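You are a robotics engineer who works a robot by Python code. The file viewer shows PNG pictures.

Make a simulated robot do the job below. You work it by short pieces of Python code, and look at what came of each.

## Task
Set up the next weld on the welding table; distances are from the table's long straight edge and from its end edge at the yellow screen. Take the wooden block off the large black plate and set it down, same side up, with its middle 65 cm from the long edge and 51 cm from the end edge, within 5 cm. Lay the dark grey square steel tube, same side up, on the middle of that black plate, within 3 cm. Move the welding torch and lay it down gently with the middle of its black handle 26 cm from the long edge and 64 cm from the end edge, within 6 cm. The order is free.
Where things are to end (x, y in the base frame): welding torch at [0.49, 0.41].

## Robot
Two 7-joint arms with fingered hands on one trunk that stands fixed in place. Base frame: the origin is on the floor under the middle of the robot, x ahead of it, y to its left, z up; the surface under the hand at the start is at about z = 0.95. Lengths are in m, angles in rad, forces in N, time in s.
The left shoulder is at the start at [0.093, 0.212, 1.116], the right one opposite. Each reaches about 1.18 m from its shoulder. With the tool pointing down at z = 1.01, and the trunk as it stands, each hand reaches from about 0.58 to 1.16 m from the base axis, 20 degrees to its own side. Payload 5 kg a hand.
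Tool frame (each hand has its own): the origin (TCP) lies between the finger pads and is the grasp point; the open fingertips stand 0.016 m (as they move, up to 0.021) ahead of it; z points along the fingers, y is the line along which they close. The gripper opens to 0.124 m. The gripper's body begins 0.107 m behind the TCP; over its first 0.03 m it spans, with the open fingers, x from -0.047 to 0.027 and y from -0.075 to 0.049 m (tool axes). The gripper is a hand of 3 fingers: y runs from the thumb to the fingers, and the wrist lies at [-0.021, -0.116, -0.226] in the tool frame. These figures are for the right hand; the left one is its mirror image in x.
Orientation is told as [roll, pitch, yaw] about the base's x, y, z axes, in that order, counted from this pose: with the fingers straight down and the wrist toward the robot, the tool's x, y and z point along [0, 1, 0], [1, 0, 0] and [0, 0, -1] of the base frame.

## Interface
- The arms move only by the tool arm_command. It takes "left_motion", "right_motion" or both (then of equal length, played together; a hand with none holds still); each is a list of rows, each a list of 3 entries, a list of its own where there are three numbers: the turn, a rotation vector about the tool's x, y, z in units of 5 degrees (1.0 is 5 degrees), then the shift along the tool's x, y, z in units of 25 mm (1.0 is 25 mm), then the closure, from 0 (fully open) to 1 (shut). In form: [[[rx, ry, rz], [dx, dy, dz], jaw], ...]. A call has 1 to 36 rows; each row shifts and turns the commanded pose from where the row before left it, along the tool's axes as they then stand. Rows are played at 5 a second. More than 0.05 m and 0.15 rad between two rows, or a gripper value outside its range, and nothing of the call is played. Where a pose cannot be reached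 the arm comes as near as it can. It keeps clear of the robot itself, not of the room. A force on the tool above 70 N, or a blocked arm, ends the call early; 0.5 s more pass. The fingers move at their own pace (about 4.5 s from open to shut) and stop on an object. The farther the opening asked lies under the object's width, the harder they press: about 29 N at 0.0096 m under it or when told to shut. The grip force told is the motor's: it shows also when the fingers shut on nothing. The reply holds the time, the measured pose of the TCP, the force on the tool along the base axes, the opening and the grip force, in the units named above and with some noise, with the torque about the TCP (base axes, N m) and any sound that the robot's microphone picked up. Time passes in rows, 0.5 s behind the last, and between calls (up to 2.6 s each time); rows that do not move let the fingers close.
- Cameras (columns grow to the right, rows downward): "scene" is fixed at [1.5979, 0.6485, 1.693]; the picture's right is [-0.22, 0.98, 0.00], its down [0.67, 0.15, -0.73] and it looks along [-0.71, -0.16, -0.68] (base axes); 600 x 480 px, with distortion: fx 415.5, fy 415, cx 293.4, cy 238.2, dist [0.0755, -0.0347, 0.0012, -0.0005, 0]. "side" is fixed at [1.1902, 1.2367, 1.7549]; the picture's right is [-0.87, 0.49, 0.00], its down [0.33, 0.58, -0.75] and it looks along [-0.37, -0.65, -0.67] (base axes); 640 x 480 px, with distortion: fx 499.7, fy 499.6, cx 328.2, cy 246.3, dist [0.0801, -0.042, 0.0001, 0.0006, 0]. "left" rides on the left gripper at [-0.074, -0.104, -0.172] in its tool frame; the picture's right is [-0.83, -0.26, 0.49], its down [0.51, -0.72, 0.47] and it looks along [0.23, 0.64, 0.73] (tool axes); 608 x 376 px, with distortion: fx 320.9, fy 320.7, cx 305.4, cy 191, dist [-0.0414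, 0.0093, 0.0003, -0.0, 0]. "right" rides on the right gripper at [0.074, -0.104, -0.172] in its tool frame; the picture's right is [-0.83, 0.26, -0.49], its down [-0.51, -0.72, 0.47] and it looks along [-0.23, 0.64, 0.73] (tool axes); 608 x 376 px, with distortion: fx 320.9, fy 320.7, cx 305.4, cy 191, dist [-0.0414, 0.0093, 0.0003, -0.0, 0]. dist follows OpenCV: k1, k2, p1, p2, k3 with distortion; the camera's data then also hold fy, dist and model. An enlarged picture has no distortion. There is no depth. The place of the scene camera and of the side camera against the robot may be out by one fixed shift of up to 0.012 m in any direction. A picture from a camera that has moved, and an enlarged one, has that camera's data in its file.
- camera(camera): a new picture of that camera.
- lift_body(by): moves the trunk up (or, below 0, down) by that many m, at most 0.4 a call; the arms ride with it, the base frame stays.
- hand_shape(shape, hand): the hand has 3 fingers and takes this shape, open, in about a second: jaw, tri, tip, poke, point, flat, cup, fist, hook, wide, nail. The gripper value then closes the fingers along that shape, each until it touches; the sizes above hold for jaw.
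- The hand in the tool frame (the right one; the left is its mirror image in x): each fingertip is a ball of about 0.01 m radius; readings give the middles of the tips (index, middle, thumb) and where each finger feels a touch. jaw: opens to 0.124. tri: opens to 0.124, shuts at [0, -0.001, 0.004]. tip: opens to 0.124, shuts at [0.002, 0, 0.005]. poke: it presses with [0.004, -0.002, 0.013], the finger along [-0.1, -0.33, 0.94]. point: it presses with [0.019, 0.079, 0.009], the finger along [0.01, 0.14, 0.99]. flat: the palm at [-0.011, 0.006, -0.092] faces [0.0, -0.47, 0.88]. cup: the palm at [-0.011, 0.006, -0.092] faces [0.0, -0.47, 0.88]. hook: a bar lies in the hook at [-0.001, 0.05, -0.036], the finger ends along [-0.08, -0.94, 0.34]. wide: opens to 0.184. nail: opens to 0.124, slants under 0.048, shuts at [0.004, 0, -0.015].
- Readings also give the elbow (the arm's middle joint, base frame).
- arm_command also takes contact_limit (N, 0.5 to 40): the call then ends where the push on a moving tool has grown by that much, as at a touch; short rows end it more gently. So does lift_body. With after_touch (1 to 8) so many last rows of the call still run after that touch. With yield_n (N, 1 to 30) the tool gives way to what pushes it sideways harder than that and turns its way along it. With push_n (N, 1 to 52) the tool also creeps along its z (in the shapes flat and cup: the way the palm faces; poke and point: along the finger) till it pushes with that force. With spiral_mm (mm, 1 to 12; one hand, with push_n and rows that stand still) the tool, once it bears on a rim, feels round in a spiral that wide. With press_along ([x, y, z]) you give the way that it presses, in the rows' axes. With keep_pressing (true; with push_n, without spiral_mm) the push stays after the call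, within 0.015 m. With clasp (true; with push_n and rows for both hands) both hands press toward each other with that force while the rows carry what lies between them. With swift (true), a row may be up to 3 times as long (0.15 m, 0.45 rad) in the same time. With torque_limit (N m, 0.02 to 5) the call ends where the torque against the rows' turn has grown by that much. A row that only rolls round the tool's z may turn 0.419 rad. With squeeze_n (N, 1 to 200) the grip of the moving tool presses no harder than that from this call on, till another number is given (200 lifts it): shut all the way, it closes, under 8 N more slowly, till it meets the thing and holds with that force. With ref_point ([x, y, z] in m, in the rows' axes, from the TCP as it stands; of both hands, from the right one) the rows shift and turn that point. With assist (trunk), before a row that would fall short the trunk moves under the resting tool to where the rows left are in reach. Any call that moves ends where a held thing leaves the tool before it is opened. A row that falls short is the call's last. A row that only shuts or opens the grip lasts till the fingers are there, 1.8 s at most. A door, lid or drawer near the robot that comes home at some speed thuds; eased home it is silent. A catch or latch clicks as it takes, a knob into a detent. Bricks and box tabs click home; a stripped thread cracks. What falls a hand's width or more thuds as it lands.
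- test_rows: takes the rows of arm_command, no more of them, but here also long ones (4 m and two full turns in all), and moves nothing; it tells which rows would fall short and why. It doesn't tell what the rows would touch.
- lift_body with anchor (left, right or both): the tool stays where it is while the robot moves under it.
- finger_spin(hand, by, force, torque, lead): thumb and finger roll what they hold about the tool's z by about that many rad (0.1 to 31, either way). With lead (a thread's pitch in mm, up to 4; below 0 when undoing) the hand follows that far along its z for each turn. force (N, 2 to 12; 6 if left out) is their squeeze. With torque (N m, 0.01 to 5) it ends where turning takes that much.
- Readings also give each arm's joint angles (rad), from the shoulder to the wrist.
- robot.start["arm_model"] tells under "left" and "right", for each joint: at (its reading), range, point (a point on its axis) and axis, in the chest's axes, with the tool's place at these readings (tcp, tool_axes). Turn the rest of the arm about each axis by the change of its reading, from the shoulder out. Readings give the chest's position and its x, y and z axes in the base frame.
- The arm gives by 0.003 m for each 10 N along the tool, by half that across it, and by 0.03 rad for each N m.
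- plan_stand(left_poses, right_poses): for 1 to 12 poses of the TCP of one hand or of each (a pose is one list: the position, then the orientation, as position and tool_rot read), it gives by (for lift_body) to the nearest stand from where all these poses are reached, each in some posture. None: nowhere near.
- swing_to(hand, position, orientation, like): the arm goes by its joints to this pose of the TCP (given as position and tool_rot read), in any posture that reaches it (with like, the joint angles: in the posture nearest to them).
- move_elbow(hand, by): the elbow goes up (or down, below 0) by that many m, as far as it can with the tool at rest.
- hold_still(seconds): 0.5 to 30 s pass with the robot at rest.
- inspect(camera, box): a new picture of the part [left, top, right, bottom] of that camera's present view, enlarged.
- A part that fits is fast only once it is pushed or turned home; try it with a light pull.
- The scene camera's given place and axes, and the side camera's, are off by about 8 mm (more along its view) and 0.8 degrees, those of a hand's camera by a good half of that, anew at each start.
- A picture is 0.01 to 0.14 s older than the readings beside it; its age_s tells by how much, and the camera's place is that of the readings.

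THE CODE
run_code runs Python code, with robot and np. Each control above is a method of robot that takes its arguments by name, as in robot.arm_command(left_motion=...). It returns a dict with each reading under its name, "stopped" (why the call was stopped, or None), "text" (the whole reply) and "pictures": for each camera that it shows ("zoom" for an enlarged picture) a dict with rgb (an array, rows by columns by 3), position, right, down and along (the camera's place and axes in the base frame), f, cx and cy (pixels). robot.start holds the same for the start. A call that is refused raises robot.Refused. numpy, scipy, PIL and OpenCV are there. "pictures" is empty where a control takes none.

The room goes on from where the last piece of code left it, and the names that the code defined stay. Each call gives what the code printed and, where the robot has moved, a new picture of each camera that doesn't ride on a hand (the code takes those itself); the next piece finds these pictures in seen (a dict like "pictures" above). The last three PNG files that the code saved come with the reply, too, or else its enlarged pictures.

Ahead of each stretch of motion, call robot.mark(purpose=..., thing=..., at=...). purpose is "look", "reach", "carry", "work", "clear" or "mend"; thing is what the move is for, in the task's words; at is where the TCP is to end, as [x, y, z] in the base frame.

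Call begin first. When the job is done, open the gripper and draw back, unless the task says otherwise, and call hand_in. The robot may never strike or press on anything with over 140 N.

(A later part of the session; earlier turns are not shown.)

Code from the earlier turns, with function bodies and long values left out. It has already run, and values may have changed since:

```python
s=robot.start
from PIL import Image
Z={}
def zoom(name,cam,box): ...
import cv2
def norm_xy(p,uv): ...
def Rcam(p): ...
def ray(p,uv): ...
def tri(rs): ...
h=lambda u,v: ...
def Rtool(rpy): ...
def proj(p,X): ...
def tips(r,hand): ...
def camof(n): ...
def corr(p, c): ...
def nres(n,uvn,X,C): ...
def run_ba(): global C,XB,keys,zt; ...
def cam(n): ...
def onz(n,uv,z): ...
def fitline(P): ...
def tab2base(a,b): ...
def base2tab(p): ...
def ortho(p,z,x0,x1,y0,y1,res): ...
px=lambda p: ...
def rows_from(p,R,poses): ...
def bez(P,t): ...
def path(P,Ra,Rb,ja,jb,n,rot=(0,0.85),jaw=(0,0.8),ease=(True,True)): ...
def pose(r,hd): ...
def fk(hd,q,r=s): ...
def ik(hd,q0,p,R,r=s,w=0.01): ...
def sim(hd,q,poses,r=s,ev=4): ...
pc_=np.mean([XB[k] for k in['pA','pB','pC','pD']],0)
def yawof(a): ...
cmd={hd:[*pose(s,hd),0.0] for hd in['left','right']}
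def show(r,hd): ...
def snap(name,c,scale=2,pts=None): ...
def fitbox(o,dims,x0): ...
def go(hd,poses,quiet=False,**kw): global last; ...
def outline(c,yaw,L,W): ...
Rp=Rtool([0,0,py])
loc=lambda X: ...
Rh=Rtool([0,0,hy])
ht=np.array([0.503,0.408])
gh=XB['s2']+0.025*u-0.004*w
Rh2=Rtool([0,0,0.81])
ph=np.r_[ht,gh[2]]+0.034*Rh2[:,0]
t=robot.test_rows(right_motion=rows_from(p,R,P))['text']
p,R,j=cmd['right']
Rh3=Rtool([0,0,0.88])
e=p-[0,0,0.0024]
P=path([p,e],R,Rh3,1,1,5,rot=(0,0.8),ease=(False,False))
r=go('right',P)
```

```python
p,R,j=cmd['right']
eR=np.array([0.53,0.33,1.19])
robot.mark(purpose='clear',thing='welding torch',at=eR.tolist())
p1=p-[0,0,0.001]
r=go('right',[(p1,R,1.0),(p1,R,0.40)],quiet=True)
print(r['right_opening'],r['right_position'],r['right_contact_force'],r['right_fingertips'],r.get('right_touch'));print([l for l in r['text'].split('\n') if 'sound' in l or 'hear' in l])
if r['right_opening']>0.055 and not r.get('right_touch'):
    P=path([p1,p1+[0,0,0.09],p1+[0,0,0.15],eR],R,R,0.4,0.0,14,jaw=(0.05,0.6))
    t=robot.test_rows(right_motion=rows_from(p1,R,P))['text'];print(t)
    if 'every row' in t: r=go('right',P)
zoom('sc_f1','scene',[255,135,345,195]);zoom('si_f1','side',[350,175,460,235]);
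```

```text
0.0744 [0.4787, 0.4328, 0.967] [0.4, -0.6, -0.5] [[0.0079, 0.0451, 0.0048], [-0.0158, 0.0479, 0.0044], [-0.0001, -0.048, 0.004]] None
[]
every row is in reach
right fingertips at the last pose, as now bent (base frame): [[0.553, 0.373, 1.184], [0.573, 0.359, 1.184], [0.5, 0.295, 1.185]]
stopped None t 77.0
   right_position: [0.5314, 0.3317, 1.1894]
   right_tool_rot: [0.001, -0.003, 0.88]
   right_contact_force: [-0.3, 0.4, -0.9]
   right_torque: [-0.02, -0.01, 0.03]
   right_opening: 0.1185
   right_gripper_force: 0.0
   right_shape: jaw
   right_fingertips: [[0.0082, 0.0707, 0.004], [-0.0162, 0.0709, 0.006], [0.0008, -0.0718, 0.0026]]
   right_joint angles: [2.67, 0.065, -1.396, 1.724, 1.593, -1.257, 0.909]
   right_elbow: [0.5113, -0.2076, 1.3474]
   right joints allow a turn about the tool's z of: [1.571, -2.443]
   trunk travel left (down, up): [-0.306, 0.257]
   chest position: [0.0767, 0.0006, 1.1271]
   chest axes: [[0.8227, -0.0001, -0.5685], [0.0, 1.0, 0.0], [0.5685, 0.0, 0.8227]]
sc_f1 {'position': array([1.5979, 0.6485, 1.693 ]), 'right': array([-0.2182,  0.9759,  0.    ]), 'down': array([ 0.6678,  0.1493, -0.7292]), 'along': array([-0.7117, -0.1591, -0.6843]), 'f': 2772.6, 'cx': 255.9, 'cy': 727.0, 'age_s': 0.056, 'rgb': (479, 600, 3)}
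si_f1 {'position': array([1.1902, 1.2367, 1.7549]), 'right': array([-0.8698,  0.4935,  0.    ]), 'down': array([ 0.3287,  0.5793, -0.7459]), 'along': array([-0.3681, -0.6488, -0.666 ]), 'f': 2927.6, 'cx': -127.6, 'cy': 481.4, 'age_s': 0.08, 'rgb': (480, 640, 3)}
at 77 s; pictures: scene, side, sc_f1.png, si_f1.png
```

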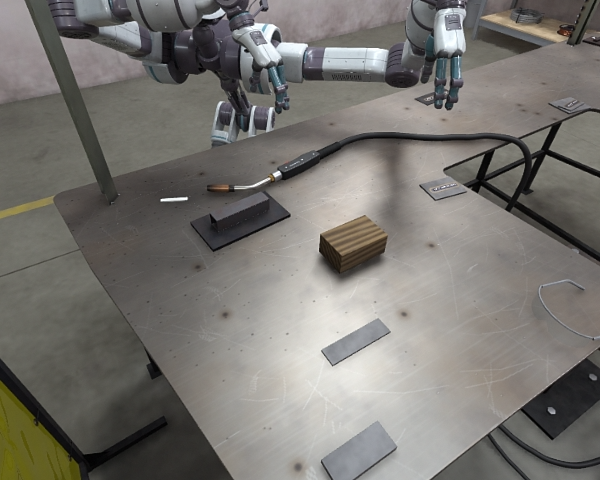

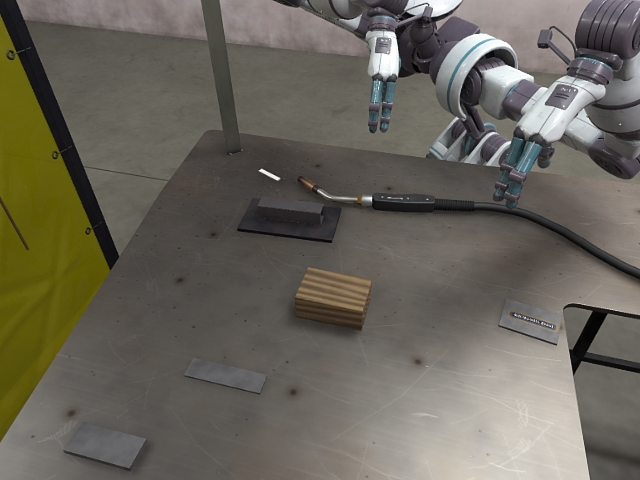

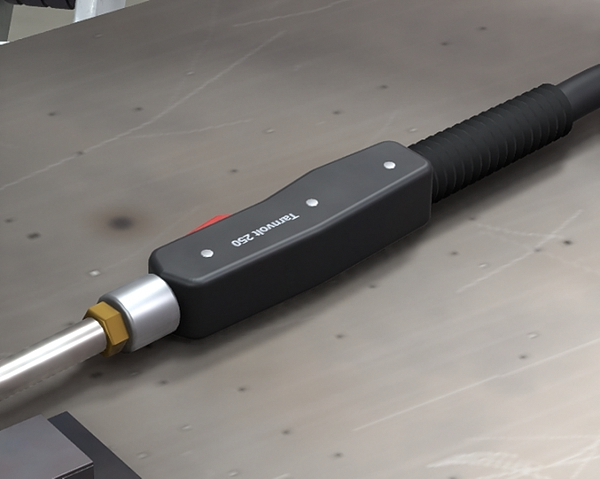

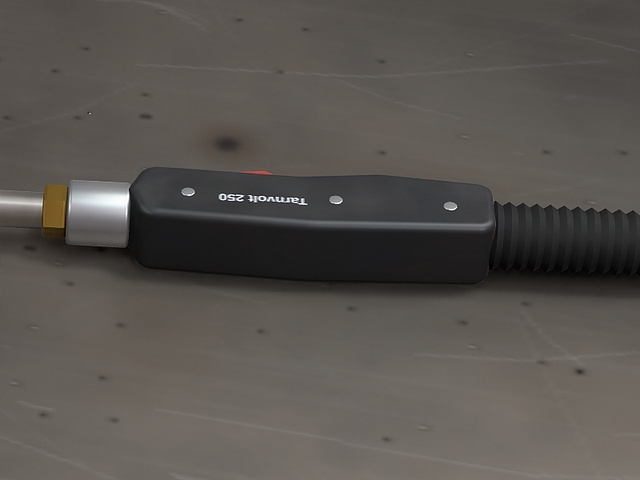

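```python
S=[tri([ray(cam('sc_f1'),a),ray(cam('si_f1'),b)])[0] for a,b in [((207,253),(188,191.5)),((312,202),(336,200)),((389,165),(451,206))]]
u2=S[2]-S[0];u2/=np.linalg.norm(u2);w2=np.array([u2[1],-u2[0],0]);hm2=S[1]-0.009*u2-0.003*w2
print(np.round(S,4),hm2,base2tab(hm2),np.linalg.norm(hm2[:2]-[.49,.41]))
zoom('sc_f2','scene',[180,160,300,270]);zoom('si_f2','side',[225,160,355,260])
ims=[]
for n in['sc_f2','si_f2']:
    im=Z[n]['rgb'].copy()
    T=[np.r_[pc_[:2],0.9995]+a*0.08*Rp[:,0]+b*0.02*Rp[:,1] for a in(-1,1) for b in(-1,1)]+[XB[k] for k in['pA','pB','pC','pD']]
    for uv in proj(cam(n),np.array(T)): cv2.circle(im,tuple(int(round(a)) for a in uv),4,(255,0,0),1)
    Image.fromarray(im).save(n+'.png')
Image.fromarray(np.hstack([(s['pictures'][c]['rgb']//2+seen[c]['rgb']//2) for c in['scene','side']])).save('blend.png')
```

```text
[[0.5511 0.3892 0.985 ]
 [0.498  0.427  0.985 ]
 [0.4567 0.4557 0.9847]] [0.50367158 0.41931852 0.9850716 ] (np.float64(0.2619434364005315), np.float64(0.6551208729530127)) 0.016545299722419998
sc_f2 {'position': array([1.5979, 0.6485, 1.693 ]), 'right': array([-0.2182,  0.9759,  0.    ]), 'down': array([ 0.6678,  0.1493, -0.7292]), 'along': array([-0.7117, -0.1591, -0.6843]), 'f': 1808.6, 'cx': 530.9, 'cy': 340.2, 'age_s': 0.056, 'rgb': (479, 600, 3)}
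si_f2 {'position': array([1.1902, 1.2367, 1.7549]), 'right': array([-0.8698,  0.4935,  0.    ]), 'down': array([ 0.3287,  0.5793, -0.7459]), 'along': array([-0.3681, -0.6488, -0.666 ]), 'f': 2404.1, 'cx': 502.9, 'cy': 414.1, 'age_s': 0.08, 'rgb': (480, 640, 3)}
at 77 s; pictures: sc_f2.png, si_f2.png, blend.png
```

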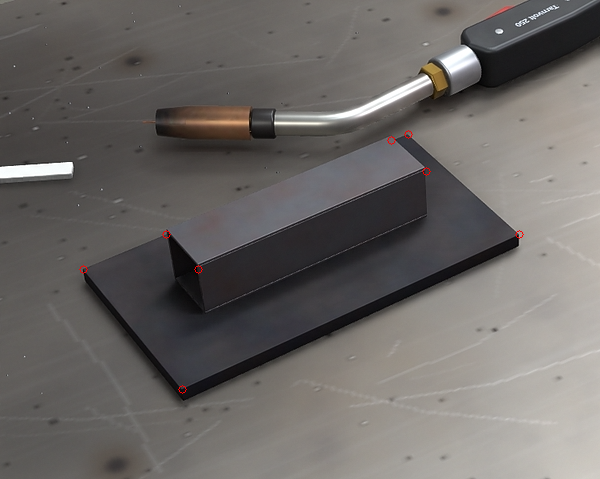

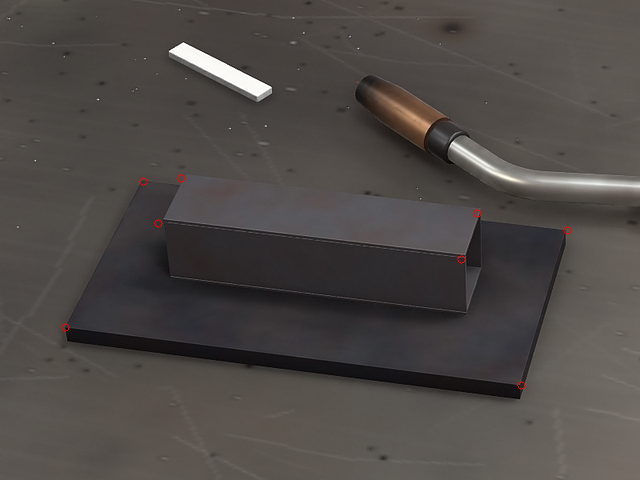

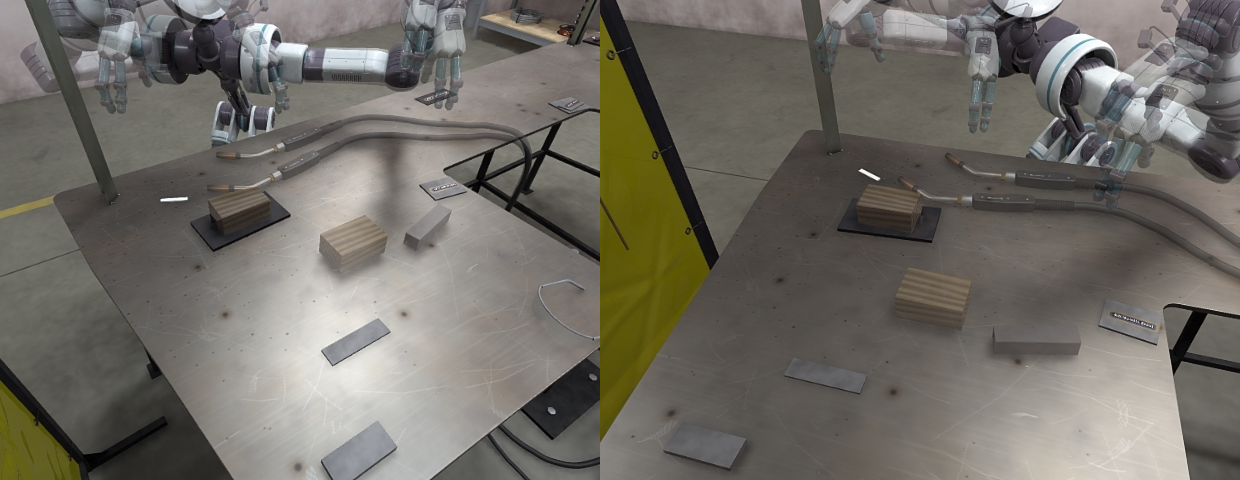

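Request:
hand_in()

```text
Handed in.
```

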